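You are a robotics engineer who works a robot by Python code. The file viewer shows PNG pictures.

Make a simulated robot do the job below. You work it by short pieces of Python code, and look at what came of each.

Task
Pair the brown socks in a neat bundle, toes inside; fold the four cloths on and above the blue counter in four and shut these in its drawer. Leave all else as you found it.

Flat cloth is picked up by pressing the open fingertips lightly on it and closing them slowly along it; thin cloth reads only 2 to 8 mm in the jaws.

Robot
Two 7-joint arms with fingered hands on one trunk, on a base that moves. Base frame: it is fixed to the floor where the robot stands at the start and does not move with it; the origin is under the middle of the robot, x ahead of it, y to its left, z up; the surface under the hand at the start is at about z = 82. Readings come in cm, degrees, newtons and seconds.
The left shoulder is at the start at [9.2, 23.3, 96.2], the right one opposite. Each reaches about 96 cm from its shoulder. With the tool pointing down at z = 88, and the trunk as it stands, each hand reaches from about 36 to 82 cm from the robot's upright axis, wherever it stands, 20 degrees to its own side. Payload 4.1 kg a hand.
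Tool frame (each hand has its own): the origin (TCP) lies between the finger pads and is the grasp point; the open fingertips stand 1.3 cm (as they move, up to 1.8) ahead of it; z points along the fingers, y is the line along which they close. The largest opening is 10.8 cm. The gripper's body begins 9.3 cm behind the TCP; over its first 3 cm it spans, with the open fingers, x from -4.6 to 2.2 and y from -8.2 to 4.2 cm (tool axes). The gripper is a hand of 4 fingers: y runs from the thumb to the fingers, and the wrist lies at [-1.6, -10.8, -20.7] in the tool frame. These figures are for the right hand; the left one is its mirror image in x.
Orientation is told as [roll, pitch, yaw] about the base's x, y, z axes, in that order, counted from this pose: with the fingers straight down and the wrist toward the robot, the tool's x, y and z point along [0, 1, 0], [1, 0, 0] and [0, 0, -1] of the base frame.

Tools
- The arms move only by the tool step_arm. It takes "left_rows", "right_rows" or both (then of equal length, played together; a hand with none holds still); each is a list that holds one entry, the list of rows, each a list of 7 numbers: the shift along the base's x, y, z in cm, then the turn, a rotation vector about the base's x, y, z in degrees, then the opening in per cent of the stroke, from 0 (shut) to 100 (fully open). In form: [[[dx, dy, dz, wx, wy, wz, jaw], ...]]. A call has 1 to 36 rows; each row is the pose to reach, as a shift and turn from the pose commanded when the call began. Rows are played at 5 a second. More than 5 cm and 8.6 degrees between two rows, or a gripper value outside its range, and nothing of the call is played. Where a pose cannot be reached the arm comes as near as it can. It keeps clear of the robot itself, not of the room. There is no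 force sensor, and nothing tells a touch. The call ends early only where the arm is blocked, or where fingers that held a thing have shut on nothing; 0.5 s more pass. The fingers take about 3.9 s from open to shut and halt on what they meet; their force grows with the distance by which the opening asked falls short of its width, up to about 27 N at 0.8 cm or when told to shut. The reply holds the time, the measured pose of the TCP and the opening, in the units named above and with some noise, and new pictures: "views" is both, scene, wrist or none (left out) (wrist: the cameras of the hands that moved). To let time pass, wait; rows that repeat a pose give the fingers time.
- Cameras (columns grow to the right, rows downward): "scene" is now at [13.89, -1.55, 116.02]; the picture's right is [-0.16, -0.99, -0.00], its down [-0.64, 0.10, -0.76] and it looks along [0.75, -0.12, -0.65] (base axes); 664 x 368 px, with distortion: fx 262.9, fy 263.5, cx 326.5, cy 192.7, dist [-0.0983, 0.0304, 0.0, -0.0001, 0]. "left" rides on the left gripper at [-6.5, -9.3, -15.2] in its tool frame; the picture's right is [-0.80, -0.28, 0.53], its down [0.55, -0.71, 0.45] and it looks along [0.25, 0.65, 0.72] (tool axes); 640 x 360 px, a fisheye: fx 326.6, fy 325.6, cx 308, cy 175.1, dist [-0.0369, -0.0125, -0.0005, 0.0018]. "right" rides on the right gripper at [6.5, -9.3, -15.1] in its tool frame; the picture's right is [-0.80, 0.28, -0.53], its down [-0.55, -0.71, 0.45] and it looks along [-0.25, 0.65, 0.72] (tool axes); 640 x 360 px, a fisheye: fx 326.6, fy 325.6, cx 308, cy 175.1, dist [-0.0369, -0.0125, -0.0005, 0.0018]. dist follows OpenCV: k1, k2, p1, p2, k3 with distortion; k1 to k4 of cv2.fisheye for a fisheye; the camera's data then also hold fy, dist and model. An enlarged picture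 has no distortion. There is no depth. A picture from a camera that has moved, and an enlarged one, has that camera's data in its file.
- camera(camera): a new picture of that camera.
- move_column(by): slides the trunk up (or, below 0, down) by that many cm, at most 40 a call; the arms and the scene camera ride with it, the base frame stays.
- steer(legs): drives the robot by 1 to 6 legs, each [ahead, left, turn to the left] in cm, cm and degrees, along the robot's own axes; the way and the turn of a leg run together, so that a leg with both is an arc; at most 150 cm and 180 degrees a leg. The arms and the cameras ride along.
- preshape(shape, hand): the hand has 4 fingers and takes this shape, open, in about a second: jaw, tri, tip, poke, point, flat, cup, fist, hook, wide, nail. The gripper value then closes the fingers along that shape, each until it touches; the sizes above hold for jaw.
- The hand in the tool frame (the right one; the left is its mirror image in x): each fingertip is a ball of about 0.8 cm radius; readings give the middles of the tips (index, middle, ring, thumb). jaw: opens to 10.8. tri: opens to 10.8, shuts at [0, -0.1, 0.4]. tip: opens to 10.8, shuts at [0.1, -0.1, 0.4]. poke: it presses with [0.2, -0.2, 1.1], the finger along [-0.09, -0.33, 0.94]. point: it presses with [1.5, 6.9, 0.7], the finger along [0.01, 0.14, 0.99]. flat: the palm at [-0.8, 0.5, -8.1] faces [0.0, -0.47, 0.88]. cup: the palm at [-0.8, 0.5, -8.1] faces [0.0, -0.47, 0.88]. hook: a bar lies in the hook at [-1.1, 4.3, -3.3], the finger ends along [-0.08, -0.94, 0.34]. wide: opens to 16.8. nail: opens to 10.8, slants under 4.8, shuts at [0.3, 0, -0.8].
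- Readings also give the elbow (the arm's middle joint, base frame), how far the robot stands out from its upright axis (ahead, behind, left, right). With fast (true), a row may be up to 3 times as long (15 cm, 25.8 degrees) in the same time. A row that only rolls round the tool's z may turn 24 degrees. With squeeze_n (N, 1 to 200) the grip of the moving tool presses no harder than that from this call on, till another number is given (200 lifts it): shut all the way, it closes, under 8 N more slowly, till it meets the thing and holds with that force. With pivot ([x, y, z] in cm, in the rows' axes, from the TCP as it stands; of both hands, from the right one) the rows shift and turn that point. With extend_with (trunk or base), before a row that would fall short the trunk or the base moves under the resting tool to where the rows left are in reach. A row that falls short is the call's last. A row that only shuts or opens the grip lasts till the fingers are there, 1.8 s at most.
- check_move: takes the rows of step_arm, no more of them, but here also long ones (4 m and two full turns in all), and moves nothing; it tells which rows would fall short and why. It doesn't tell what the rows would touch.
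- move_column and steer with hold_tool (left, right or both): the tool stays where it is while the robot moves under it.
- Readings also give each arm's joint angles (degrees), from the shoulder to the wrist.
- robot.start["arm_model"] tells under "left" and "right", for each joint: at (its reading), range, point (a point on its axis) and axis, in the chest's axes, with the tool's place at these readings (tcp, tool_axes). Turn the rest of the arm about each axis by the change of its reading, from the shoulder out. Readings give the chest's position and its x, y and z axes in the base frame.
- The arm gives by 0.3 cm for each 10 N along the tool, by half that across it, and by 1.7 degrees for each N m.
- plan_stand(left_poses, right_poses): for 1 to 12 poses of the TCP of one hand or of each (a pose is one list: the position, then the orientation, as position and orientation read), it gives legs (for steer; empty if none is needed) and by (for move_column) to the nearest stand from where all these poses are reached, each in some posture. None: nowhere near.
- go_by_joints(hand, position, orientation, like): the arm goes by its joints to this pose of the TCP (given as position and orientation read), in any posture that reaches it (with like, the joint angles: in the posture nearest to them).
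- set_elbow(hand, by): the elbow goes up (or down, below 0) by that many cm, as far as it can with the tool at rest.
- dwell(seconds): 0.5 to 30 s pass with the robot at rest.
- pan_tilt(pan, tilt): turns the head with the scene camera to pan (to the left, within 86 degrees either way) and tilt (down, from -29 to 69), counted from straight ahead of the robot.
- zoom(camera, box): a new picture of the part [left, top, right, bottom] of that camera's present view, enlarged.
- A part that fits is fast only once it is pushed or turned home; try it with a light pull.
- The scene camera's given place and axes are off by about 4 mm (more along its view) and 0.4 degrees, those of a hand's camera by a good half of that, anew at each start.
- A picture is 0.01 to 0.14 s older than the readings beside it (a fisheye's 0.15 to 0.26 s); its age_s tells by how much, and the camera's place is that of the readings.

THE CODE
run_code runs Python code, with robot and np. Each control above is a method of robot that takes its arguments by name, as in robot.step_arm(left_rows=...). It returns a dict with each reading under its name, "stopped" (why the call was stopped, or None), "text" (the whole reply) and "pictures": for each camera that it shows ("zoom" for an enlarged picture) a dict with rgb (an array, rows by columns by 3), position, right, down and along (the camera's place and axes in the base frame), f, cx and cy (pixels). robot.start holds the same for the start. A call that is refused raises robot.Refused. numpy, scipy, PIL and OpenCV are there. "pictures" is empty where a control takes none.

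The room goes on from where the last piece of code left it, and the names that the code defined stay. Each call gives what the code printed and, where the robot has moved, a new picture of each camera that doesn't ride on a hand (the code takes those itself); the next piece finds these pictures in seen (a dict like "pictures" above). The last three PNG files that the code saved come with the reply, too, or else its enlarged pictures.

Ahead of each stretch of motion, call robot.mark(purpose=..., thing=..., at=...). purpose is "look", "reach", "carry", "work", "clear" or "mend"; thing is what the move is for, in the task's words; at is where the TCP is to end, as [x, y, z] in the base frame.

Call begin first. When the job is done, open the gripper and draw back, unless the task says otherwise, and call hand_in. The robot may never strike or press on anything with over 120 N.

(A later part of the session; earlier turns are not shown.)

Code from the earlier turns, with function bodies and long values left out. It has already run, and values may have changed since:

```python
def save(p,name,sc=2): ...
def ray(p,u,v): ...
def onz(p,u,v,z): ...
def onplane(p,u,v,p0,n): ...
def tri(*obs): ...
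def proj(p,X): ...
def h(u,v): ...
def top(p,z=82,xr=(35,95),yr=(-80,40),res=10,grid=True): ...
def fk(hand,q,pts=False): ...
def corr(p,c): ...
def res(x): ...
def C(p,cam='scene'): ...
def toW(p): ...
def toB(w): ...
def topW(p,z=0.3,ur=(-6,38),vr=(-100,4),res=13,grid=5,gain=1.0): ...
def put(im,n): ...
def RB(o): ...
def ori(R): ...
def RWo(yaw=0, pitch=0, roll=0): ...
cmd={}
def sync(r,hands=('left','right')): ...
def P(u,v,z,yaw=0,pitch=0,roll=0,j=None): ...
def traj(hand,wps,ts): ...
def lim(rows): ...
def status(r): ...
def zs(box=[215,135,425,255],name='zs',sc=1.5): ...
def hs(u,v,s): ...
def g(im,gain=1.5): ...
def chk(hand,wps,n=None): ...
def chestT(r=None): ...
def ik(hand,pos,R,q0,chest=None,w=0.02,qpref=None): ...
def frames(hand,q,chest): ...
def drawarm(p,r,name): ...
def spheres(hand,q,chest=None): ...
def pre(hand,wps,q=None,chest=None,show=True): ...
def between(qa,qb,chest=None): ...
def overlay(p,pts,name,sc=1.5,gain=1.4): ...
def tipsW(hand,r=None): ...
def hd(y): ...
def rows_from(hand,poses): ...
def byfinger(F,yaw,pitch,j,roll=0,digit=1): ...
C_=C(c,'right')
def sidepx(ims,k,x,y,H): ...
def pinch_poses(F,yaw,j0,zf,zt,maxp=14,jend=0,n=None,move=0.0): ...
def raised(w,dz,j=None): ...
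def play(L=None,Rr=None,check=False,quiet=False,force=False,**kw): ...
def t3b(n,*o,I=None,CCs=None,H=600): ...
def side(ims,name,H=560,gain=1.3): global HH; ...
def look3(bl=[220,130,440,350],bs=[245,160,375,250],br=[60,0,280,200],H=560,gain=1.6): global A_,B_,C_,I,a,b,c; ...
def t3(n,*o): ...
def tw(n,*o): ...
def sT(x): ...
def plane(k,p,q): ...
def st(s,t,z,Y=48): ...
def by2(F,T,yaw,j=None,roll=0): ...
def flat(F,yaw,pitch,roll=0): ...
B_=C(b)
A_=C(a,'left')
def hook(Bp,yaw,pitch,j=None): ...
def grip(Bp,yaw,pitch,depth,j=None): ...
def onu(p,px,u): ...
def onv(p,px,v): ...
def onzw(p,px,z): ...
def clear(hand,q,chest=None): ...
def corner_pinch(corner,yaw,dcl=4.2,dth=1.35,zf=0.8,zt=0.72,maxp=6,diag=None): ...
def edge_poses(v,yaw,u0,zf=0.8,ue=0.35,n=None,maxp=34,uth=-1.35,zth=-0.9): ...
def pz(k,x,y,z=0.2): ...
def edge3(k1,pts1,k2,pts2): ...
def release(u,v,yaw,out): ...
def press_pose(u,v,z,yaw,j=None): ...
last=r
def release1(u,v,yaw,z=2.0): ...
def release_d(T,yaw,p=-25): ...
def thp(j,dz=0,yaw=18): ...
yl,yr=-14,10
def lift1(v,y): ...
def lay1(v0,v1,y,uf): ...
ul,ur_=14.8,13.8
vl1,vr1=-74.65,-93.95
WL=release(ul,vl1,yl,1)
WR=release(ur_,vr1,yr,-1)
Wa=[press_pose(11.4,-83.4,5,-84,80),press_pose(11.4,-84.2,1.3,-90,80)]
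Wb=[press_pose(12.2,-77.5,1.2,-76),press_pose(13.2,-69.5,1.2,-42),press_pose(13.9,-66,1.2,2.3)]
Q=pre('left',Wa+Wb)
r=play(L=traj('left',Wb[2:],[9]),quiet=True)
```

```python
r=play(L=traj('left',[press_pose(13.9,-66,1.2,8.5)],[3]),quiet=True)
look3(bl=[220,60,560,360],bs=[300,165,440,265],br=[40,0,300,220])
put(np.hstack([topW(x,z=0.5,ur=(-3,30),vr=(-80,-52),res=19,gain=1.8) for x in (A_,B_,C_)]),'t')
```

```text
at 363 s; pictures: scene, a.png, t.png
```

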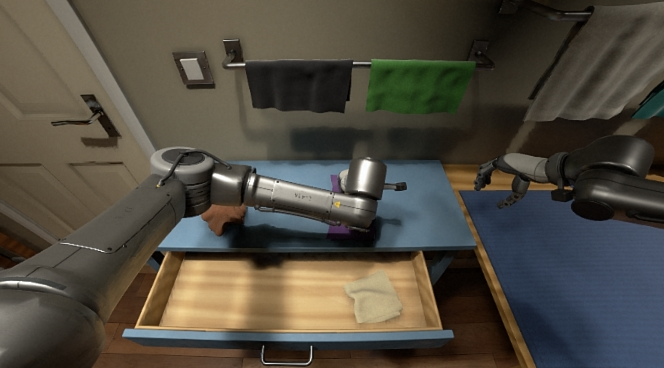

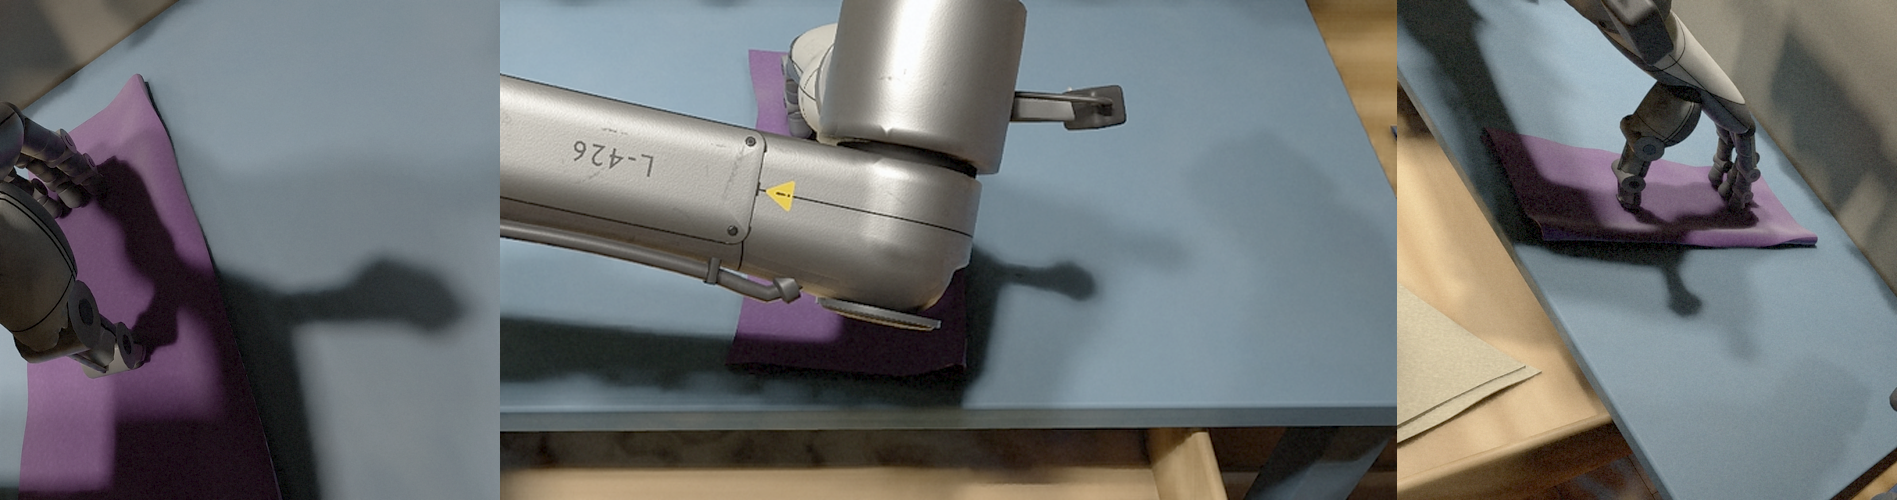

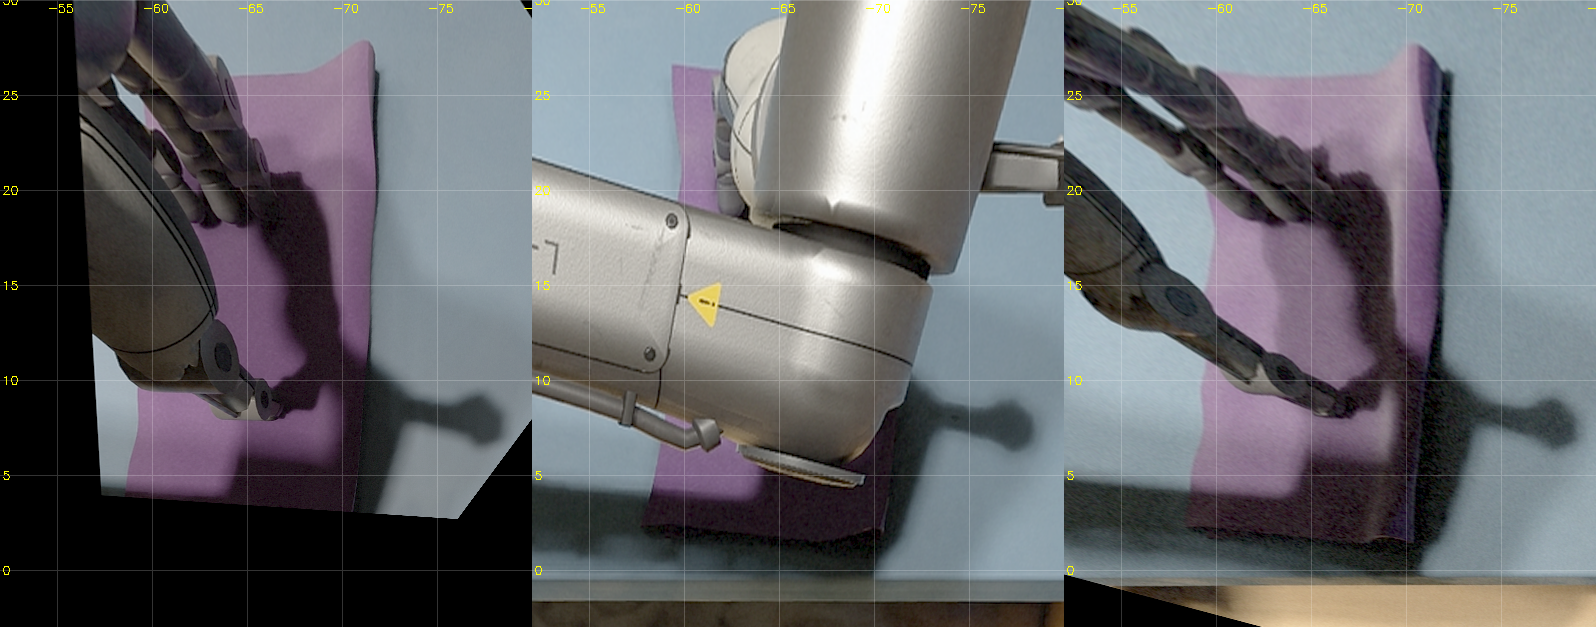

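```python
y2=-2.5
E=edge_poses(-64.2,y2,5.25,zf=0.93,ue=0.5)
pre('left',[E[0],E[-1]])
robot.mark(purpose='reach',thing='near short edge of the halved purple cloth',at=list(E[0][0]))
r=play(L=traj('left',[raised(press_pose(13.2,-66,1.2,7),3.2,74),raised(E[0],3.2)],[3,11]),quiet=True);print(tipsW('left'))
if tipsW('left')[3,0]<-1.05:
    r=play(L=np.vstack([traj('left',[E[0]],[4]),rows_from('left',E[1:])]),squeeze_n=8)
look3(bl=[220,130,440,350],bs=[300,165,440,265],br=[40,0,300,220],gain=1.9)
```

```text
l [  62   21 -100  117    4 -100  114] 0.0 {'top': (2.9, 'thumb')}
l [  56   16 -108  113  -19 -110  115] 0.0 {'top': (4.7, 'thumb'), 'dfront': (3.8, 'wrist')}
[[  5.17 -65.15   4.27]
 [  5.24 -63.37   4.26]
 [  5.31 -61.55   4.62]
 [ -1.38 -63.72   2.37]]
left W [ -0.69 -64.33   0.81] rpy [  0.1  -33.9   -2.71] w 0.46 err [-0.04 -0.18  0.17] elbowW [ -5.94 -33.15  21.4 ] q [64.7, 14.8, -114.8, 115.5, -10.1, -113.5, 125.5]
   tipsW [[0.25, -65.37, 0.98], [0.28, -63.4, 1.01], [-0.03, -61.64, 0.98], [-1.2, -64.44, 0.3]]
right W [  6.02 -98.19  12.95] rpy [ 0.1  -6.3  27.79] w 4.67 err [ 0.02 -0.19 -0.05] elbowW [ -35.12 -119.1    42.1 ] q [24.9, 96.1, -43.4, 126.5, 65.2, -28.8, 26.2]
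   tipsW [[8.4, -95.97, 12.77], [9.25, -97.61, 12.87], [10.12, -99.18, 13.31], [3.41, -99.92, 12.32]]
t 370.2 stopped None chest [-48.56 -57.73  38.2 ]
at 370 s; pictures: scene, a.png
```

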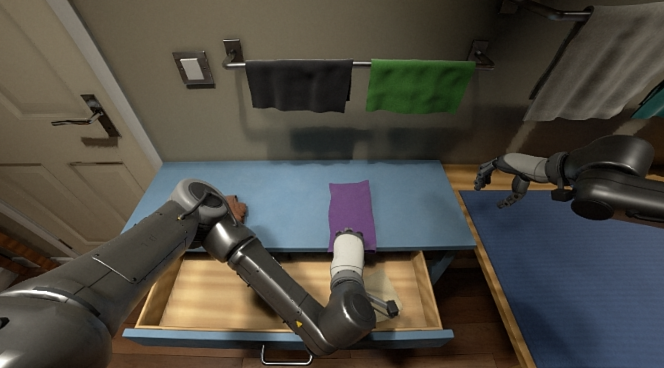

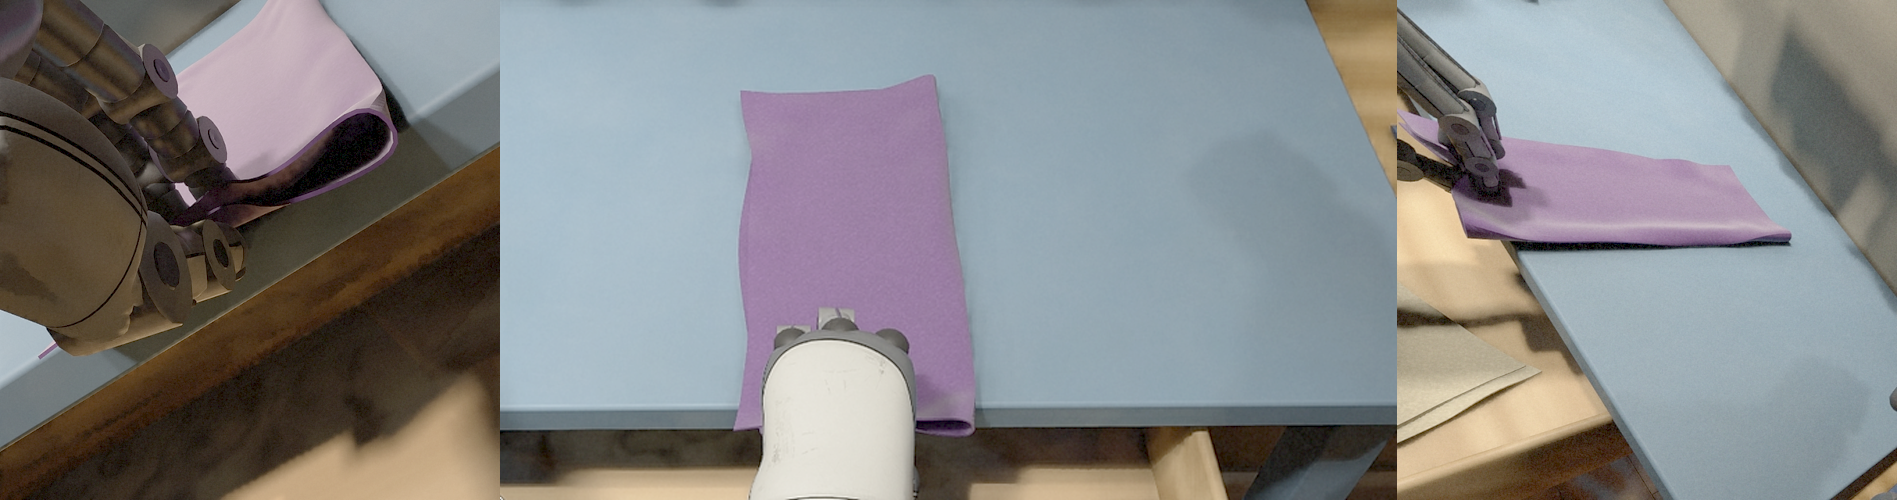

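```python
v2=-64.15
robot.mark(purpose='work',thing='fold the purple cloth in four',at=list(toB([14,-64.7,2.7])))
W=[P(-1,v2,4.5,y2,-25),P(0,v2,8.6,y2,-13),P(4.5,v2-0.2,10.6,y2,3)]
r=play(L=traj('left',W,[4,8,13]))
look3(bl=[220,100,500,360],bs=[300,165,440,265],br=[40,0,300,220],gain=1.7)
put(np.hstack([topW(x,z=0.4,ur=(-3,30),vr=(-80,-52),res=19,gain=1.8) for x in (A_,B_,C_)]),'t')
```

```text
left W [  4.5  -64.52  10.66] rpy [-0.1   3.1  -2.51] w 0.19 err [-0.   -0.17  0.06] elbowW [ -3.08 -28.21  29.7 ] q [72.1, 25.9, -79.1, 121.1, 39.9, -98.2, 103.7]
   tipsW [[5.3, -65.41, 10.24], [5.3, -63.55, 10.16], [4.93, -61.82, 10.52], [3.74, -64.54, 10.43]]
right W [  6.03 -98.17  12.96] rpy [ 0.1  -6.3  27.79] w 4.67 err [ 0.03 -0.17 -0.04] elbowW [ -35.12 -119.1    42.2 ] q [24.9, 96.3, -43.4, 126.6, 65.2, -28.7, 26.2]
   tipsW [[8.41, -95.94, 12.78], [9.26, -97.58, 12.88], [10.14, -99.15, 13.32], [3.43, -99.89, 12.33]]
t 373.4 stopped None chest [-48.47 -57.7   38.16]
at 374 s; pictures: scene, a.png, t.png
```

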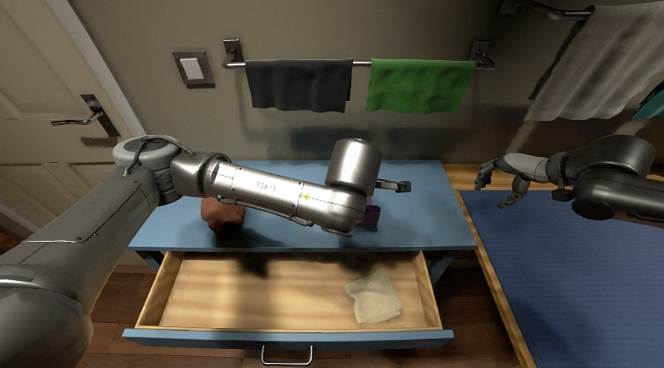

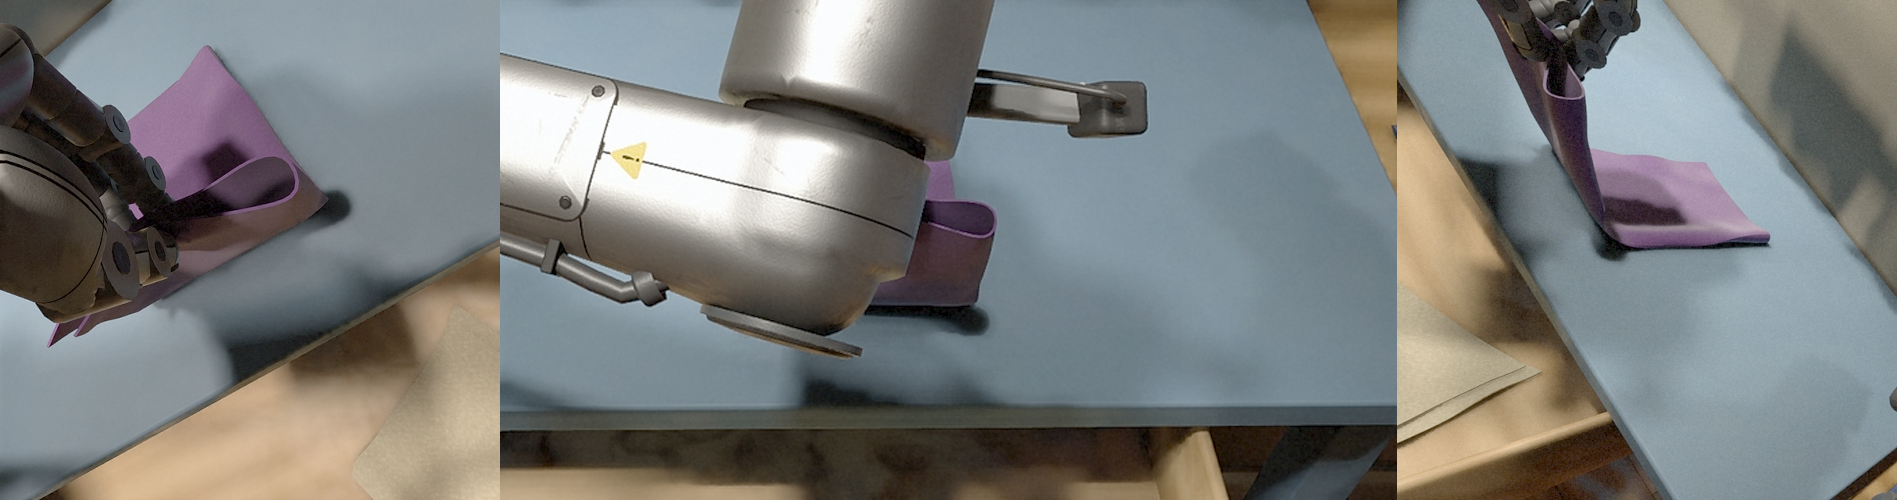

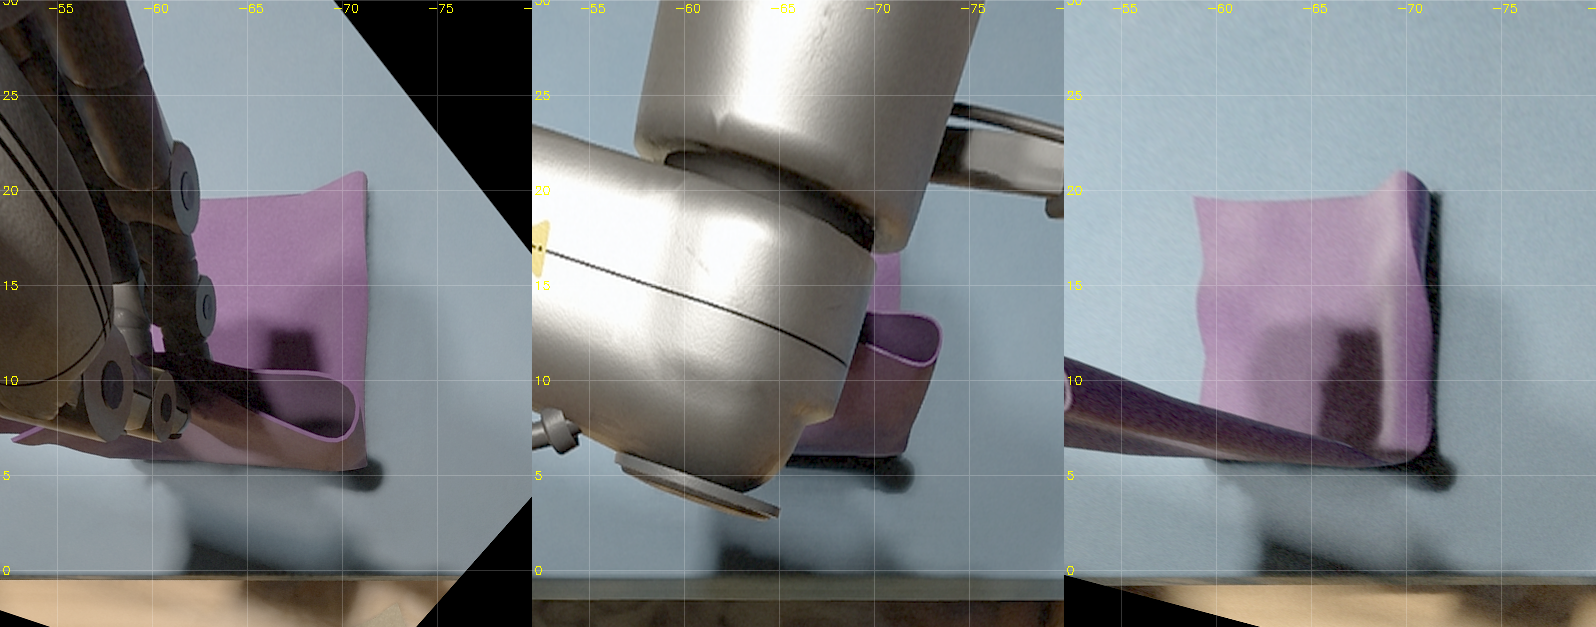

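```python
t3('loop',(0,298,178),(1,995,217),(2,1570,99))
uf=16.7;v3=-65.0;y3=-0.5
W=[P(10.2,-64.6,9,-1.5,12),P(uf-1.7,-64.9,5.8,y3,21),P(uf,v3,2.8,y3,27)]
pre('left',W)
r=play(L=traj('left',W,[5,10,15]))
look3(bl=[220,100,500,360],bs=[300,165,440,265],br=[80,40,260,200],gain=1.7)
```

```text
loop [  3.1  -70.61  11.2 ] [0.38, 0.29, 0.13]
l [ 74  25 -77 106  51 -89  94] 0.0 {}
l [ 76  21 -77  87  62 -82  82] 0.0 {'hang': (3.8, 'wrist')}
l [ 76  17 -77  75  68 -79  74] 0.0 {'rail': (5.6, 'wrist'), 'hang': (-0.4, 'wrist')}
left W [ 16.7  -65.12   2.81] rpy [ 0.2  27.1  -0.51] w 0.15 err [ 0.   -0.12  0.01] elbowW [ -2.85 -34.82  28.9 ] q [73.3, 16.0, -73.2, 75.4, 64.6, -82.2, 72.9]
   tipsW [[17.1, -66.0, 2.17], [17.2, -64.12, 2.05], [16.96, -62.4, 2.57], [15.92, -65.16, 2.91]]
right W [  6.04 -98.18  12.95] rpy [ 0.1  -6.3  27.79] w 4.67 err [ 0.04 -0.18 -0.05] elbowW [ -35.12 -119.1    42.2 ] q [24.8, 96.3, -43.4, 126.7, 65.0, -28.7, 26.4]
   tipsW [[8.42, -95.95, 12.77], [9.27, -97.59, 12.87], [10.14, -99.16, 13.31], [3.44, -99.9, 12.32]]
t 377.0 stopped None chest [-48.42 -57.73  38.21]
at 377 s; pictures: scene, a.png
```

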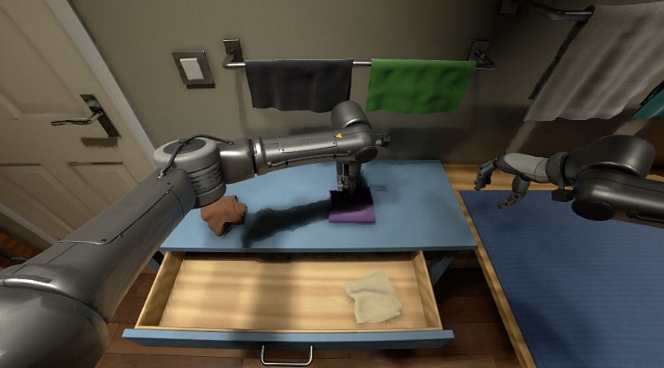

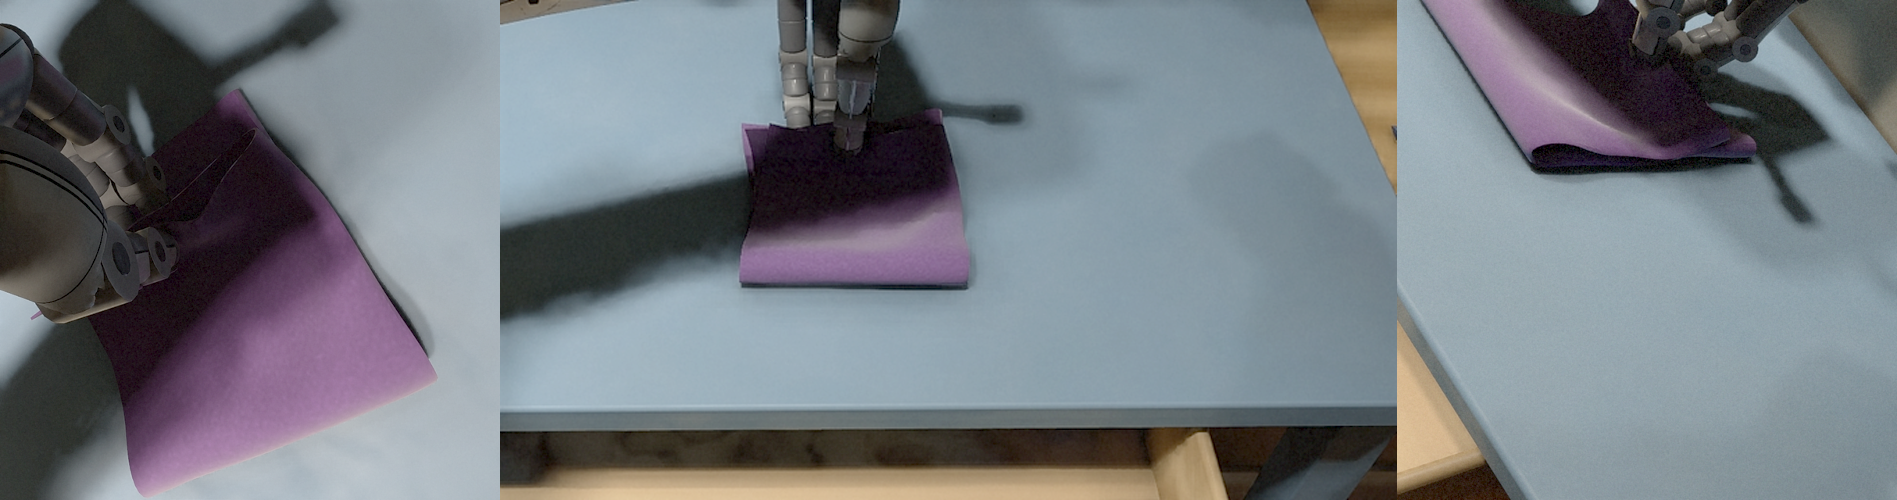

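```python
t3('top R',(0,256,130),(2,1727,140));t3('bot R',(0,236,90),(2,1750,143));t3('top L',(0,32,317),(1,770,123));print(pz(1,742,124,0.4))
look3(bl=[280,130,400,230],bs=[325,180,385,230],br=[160,40,230,100],gain=2.2)
```

```text
top R [ 17.96 -70.92   1.59] [0.0, 0.0]
bot R [ 19.74 -71.09   1.43] [0.15, 0.15]
top L [ 16.05 -60.2    4.91] [0.31, 0.31]
[ 19.9  -58.84   0.4 ]
at 377 s; pictures: a.png
```

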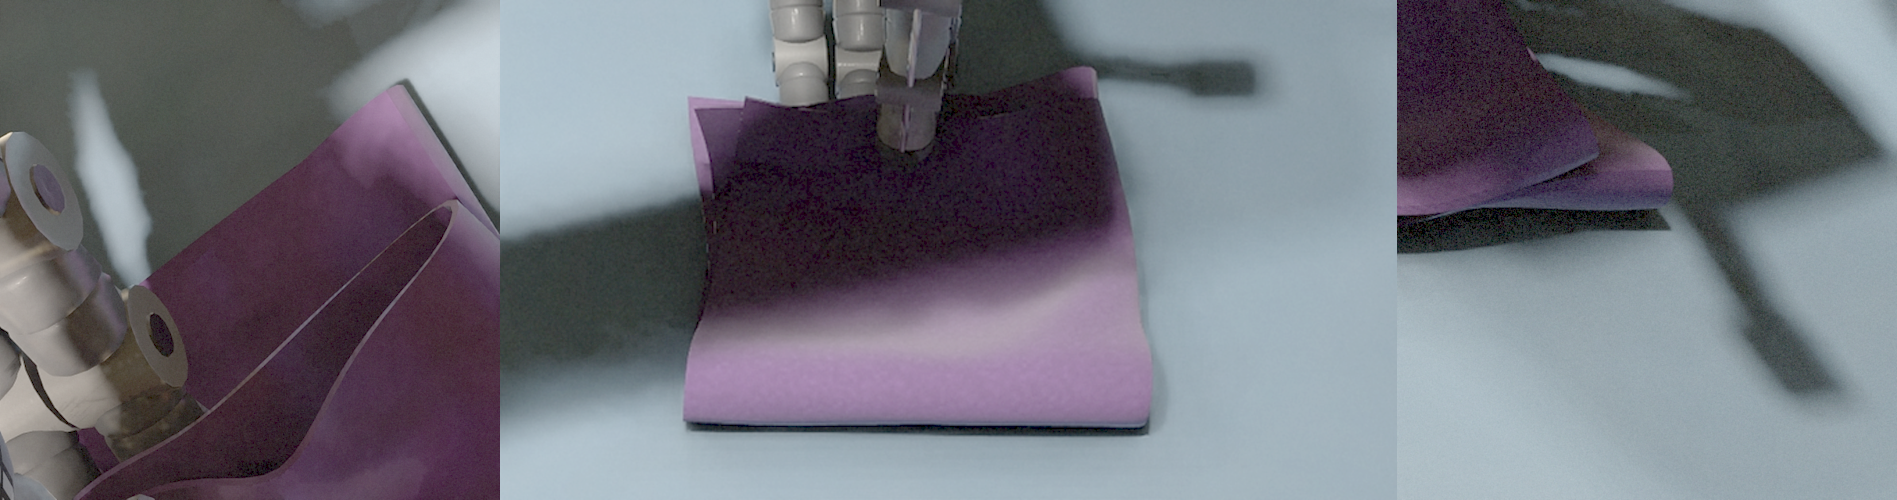

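```python
uf=17.8
r=play(L=traj('left',[P(uf,v3,2.7,y3,23)],[3]),quiet=True)
F=np.array([uf+0.4,v3,2.0]);d=np.r_[hd(y3),0]
Wr=[byfinger(F+d*0.7,y3,22,12),byfinger(F+d*3.0+[0,0,0.4],y3,16,32),byfinger(F+d*3.5+[0,0,3.5],y3,6,44),P(8,-65,9,-2,-8,j=72)]
pre('left',Wr)
robot.mark(purpose='clear',thing='purple cloth',at=list(Wr[-1][0]))
r=play(L=traj('left',Wr,[4,9,13,21]))
look3(bl=[220,100,500,360],bs=[300,165,440,265],br=[60,20,260,180],gain=1.7)
put(np.hstack([topW(x,z=0.8,ur=(-3,30),vr=(-80,-52),res=19,gain=1.8) for x in (A_,B_,C_)]),'t')
```

```text
l [ 73  17 -74  77  60 -80  75] 0.0 {'hang': (0.7, 'wrist')}
l [ 72  17 -75  80  53 -79  78] 0.0 {'hang': (2.0, 'wrist')}
l [ 71  20 -75  89  42 -82  85] 0.0 {'hang': (5.6, 'palm')}
l [ 65  23 -80 115  21 -99  99] 0.0 {}
left W [  7.99 -65.15   9.09] rpy [ 0.1  -7.8  -1.91] w 7.71 err [-0.01 -0.15  0.09] elbowW [ -3.5  -28.96  28.  ] q [70.2, 24.1, -84.4, 116.6, 25.1, -96.9, 104.4]
   tipsW [[12.57, -66.19, 9.33], [12.6, -64.43, 9.26], [12.74, -62.5, 9.72], [3.43, -64.54, 8.16]]
right W [  6.05 -98.2   12.93] rpy [ 0.1  -6.3  27.79] w 4.67 err [ 0.05 -0.2  -0.07] elbowW [ -35.12 -119.1    42.2 ] q [24.8, 96.2, -43.4, 126.5, 65.0, -28.7, 26.3]
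   tipsW [[8.42, -95.97, 12.75], [9.28, -97.62, 12.85], [10.06, -99.26, 13.14], [3.44, -99.92, 12.3]]
t 382.9 stopped None chest [-48.47 -57.72  38.26]
at 383 s; pictures: scene, a.png, t.png
```

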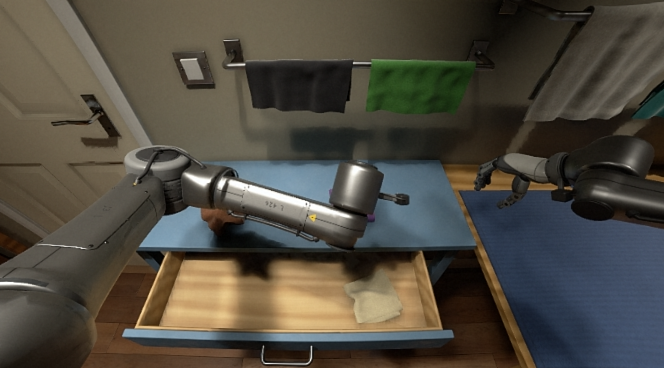

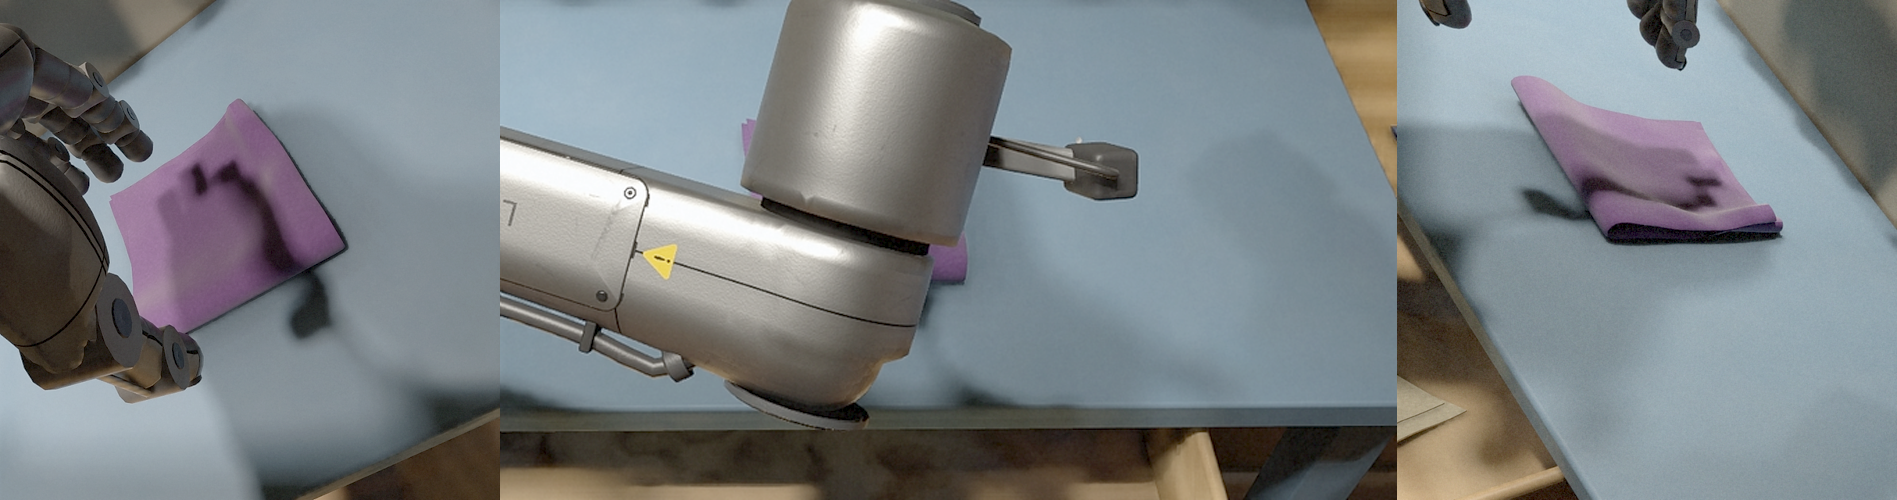

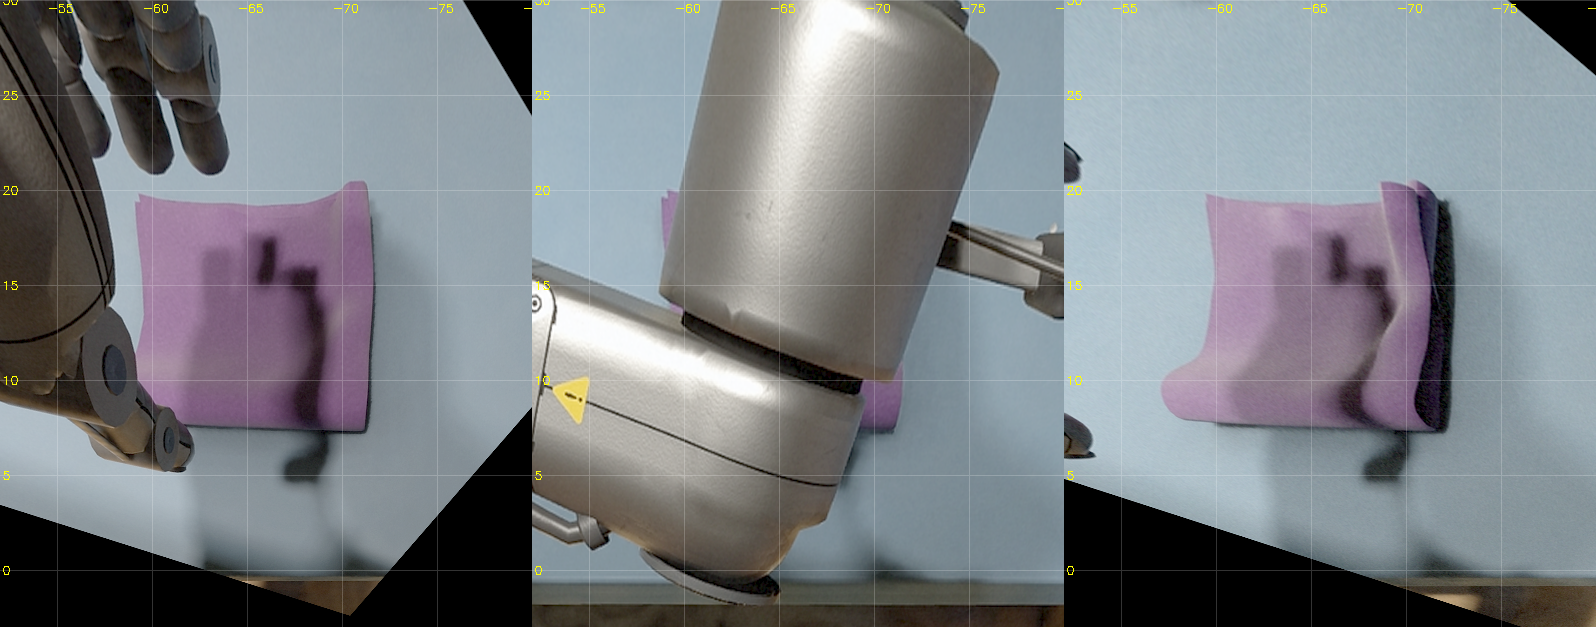

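```python
y4=-3
E=edge_poses(-65.1,y4,10.4,zf=1.12,ue=0.55,maxp=32)
for w in E[-4:]: w[2]=3
print(len(E),E[0][2]);pre('left',[E[0],E[-1]])
robot.mark(purpose='reach',thing='folded purple cloth',at=list(E[0][0]))
r=play(L=traj('left',[raised(E[0],3.4)],[7]),quiet=True);print(tipsW('left'))
if tipsW('left')[3,0]<-1.05:
    r=play(L=np.vstack([traj('left',[E[0]],[4]),rows_from('left',E[1:17])]),squeeze_n=8)
look3(bl=[220,130,440,350],bs=[300,165,440,265],br=[20,20,220,180],gain=1.9)
```

```text
27 95.88507973959005
l [ 62  22 -94 114  12 -94 109] 0.0 {'top': (2.6, 'thumb')}
l [  54   16 -104  113  -18 -109  112] 0.0 {'top': (4.8, 'thumb'), 'dfront': (4.6, 'wrist')}
[[ 10.28 -66.16   4.51]
 [ 10.28 -64.22   4.53]
 [ 10.48 -62.51   4.91]
 [ -1.28 -63.96   2.55]]
left W [  0.74 -65.12   0.49] rpy [  0.2  -24.7   -2.91] w 3.72 err [-0.03 -0.15  0.07] elbowW [ -6.91 -30.88  19.8 ] q [60.6, 17.6, -104.3, 115.7, -5.6, -105.9, 116.0]
   tipsW [[3.27, -66.06, 1.21], [3.43, -64.27, 1.31], [3.06, -62.42, 1.52], [-1.44, -64.82, -0.86]]
right W [  6.04 -98.2   12.94] rpy [ 0.1  -6.3  27.79] w 4.67 err [ 0.04 -0.2  -0.06] elbowW [ -35.12 -119.1    42.1 ] q [25.0, 96.3, -43.4, 126.6, 65.3, -28.8, 26.2]
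   tipsW [[8.41, -95.97, 12.76], [9.27, -97.61, 12.86], [10.1, -99.22, 13.26], [3.43, -99.92, 12.31]]
t 389.1 stopped None chest [-48.51 -57.74  38.12]
at 389 s; pictures: scene, a.png
```

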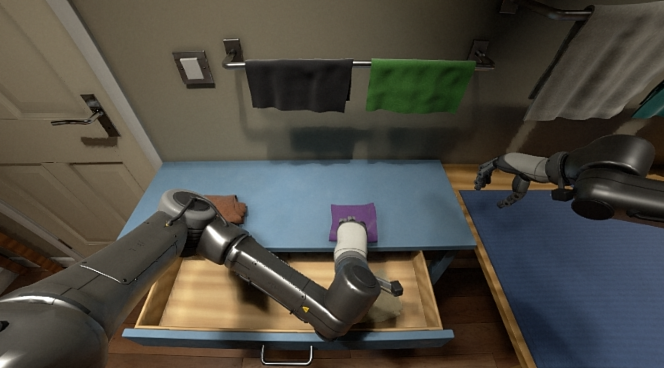

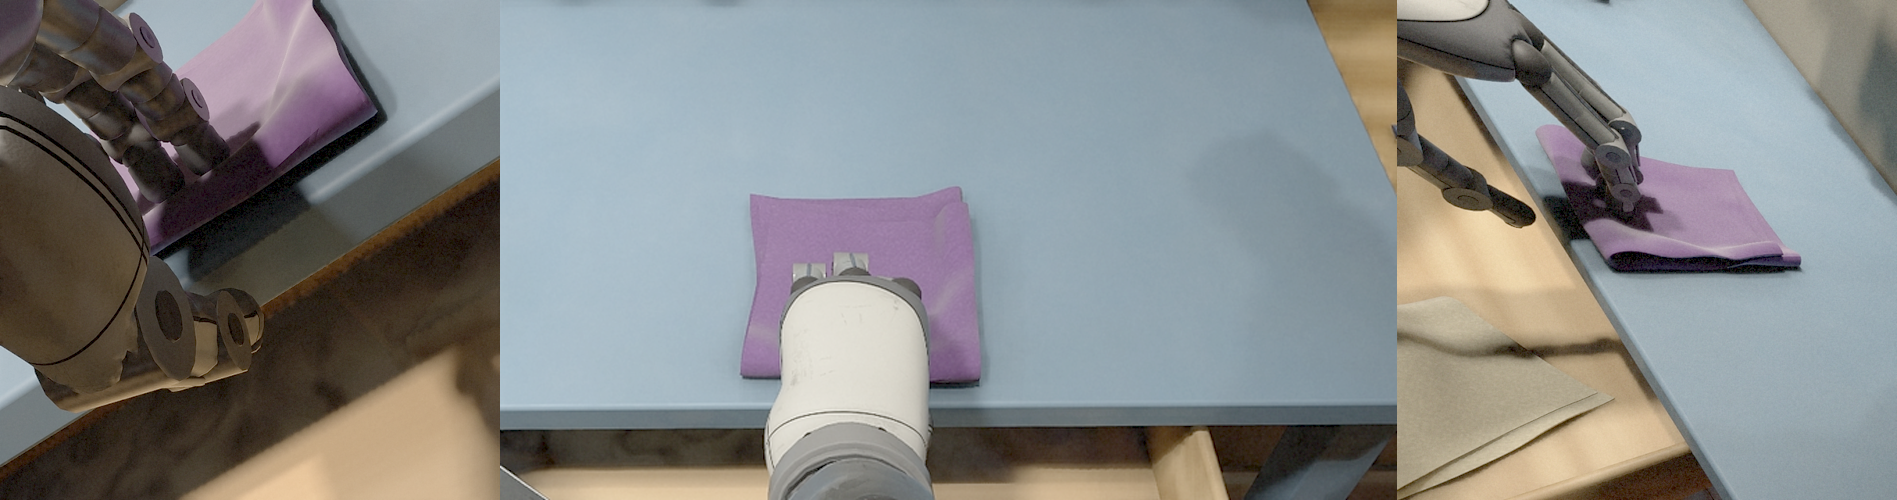

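```python
E2=edge_poses(-65.1,y4,3.25,zf=1.02,ue=0.3,maxp=32,n=7,uth=-1.3)
for w in E2[-4:]: w[2]=3
print([round(w[2],1) for w in E2])
r=play(L=rows_from('left',E2))
look3(bl=[220,130,440,350],bs=[300,165,440,265],br=[20,20,220,180],gain=1.9)
```

```text
[np.float64(31.3), np.float64(27.8), np.float64(24.3), np.float64(20.9), np.float64(16.5), np.float64(11.9), np.float64(7.3), np.float64(2.7), 3, 3, 3, 3]
left W [ -0.74 -65.22   1.04] rpy [  0.4  -31.9   -3.11] w 0.3 err [-0.03 -0.17  0.18] elbowW [ -7.33 -32.33  19.  ] q [60.1, 15.1, -108.9, 114.8, -12.8, -111.5, 118.0]
   tipsW [[0.27, -66.14, 1.1], [0.48, -64.43, 1.16], [-0.2, -62.53, 1.2], [-1.52, -65.31, 0.14]]
right W [  6.03 -98.18  12.94] rpy [ 0.1  -6.3  27.79] w 4.67 err [ 0.03 -0.18 -0.06] elbowW [ -35.12 -119.1    42.1 ] q [24.9, 96.1, -43.4, 126.5, 65.1, -28.8, 26.2]
   tipsW [[8.41, -95.95, 12.76], [9.26, -97.59, 12.86], [9.99, -99.15, 13.31], [3.43, -99.9, 12.31]]
t 392.0 stopped None chest [-48.54 -57.72  38.22]
at 392 s; pictures: scene, a.png
```

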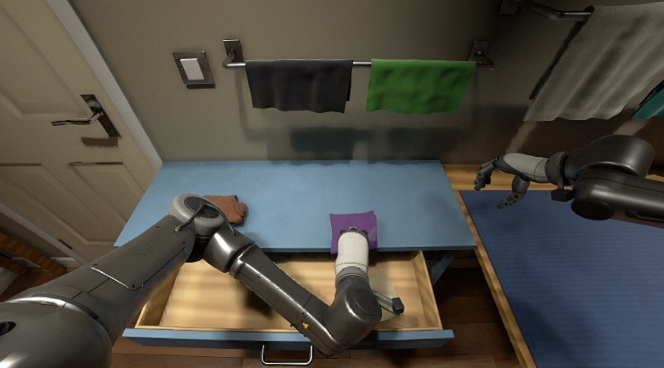

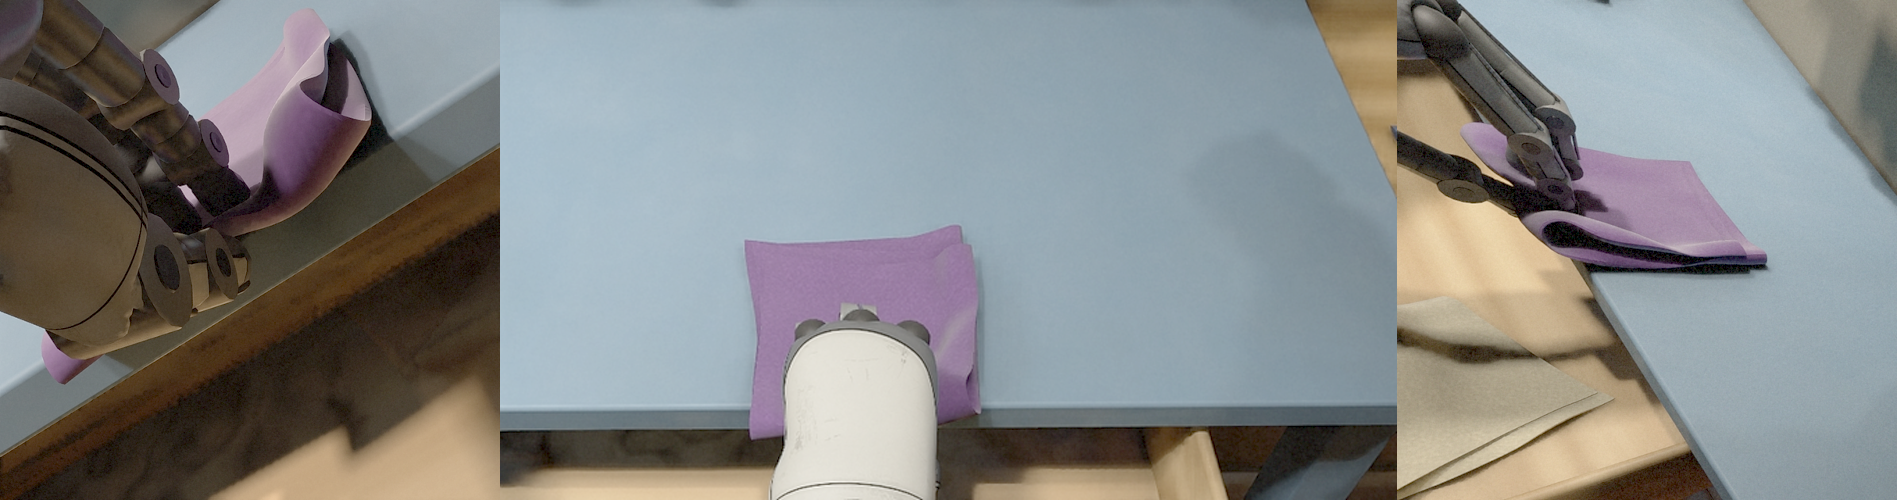

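```python
r=play(L=np.array([[0,0,0,0,0,0,0.]]*2),squeeze_n=7)
look3(bl=[220,130,440,350],bs=[300,165,440,265],br=[20,20,220,180],gain=1.9)
```

```text
left W [ -0.74 -65.24   1.09] rpy [  0.3  -31.9   -3.01] w 0.19 err [-0.03 -0.19  0.23] elbowW [ -7.33 -32.33  19.  ] q [60.1, 15.1, -108.9, 114.8, -12.8, -111.6, 118.0]
   tipsW [[0.27, -66.16, 1.15], [0.34, -64.28, 1.19], [-0.24, -62.57, 1.2], [-1.3, -65.25, 0.37]]
right W [  6.03 -98.19  12.95] rpy [ 0.1  -6.3  27.79] w 4.67 err [ 0.03 -0.19 -0.05] elbowW [ -35.12 -119.1    42.1 ] q [24.9, 96.1, -43.4, 126.5, 65.1, -28.8, 26.2]
   tipsW [[8.41, -95.96, 12.77], [9.26, -97.6, 12.87], [10.13, -99.2, 13.33], [3.42, -99.91, 12.32]]
t 392.9 stopped None chest [-48.54 -57.72  38.22]
at 393 s; pictures: scene, a.png
```

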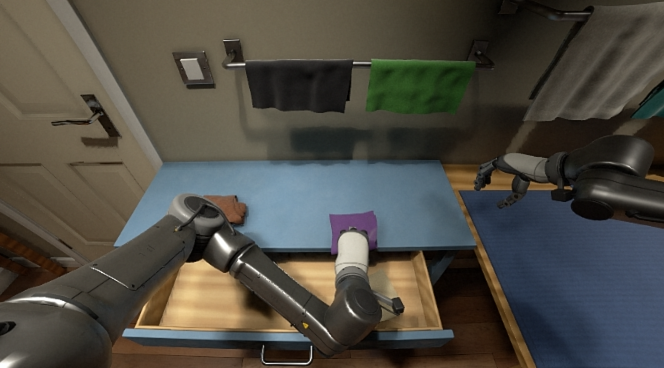

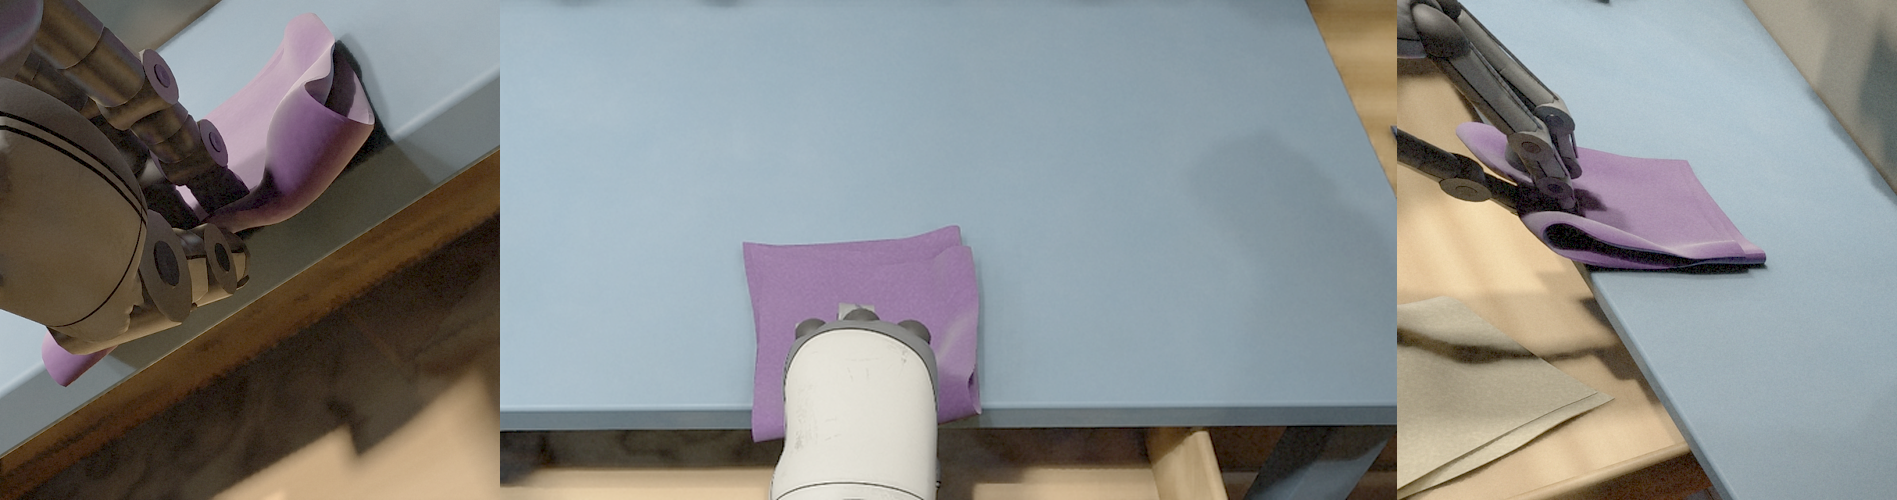

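```python
W1=[P(-0.6,-65.05,5,y4,-29),P(-1.4,-64.5,10,-12,-28),P(-6,-62,9.5,-52,-30),P(-8.8,-60.3,3.4,-90,-32)]
pre('left',W1)
robot.mark(purpose='carry',thing='folded purple cloth into the drawer',at=list(toB([-8.8,-50,-9.4])))
L=traj('left',W1,[4,8,15,23])
r=play(L=L)
look3(bl=[220,160,460,360],bs=[310,235,410,330],br=[0,60,200,240],H=640,gain=1.7)
```

```text
l [  63   17 -105  121   -7 -113  116] 0.0 {}
l [  66   23 -101  130   -7 -108  109] 0.0 {}
l [  64   47 -106  135  -28  -55   98] 0.0 {}
l [ 50  53 -92 119 -13   4  62] 0.0 {}
left W [ -8.81 -60.54   3.37] rpy [  0.2  -32.1  -89.81] w 0.11 err [-0.01 -0.24 -0.03] elbowW [-17.92  -8.93  19.8 ] q [39.9, 49.9, -74.4, 111.5, -59.7, 17.9, 106.0]
   tipsW [[-9.69, -61.42, 3.42], [-7.77, -61.43, 3.41], [-6.1, -60.8, 3.36], [-8.85, -59.99, 2.65]]
right W [  6.03 -98.18  12.94] rpy [ 0.1  -6.3  27.79] w 4.67 err [ 0.03 -0.18 -0.06] elbowW [ -35.12 -119.1    42.2 ] q [24.8, 96.2, -43.5, 126.4, 65.3, -28.6, 26.0]
   tipsW [[8.41, -95.95, 12.76], [9.26, -97.59, 12.86], [10.06, -99.24, 13.27], [3.43, -99.9, 12.31]]
t 398.7 stopped None chest [-48.52 -57.6   38.24]
at 399 s; pictures: scene, a.png
```

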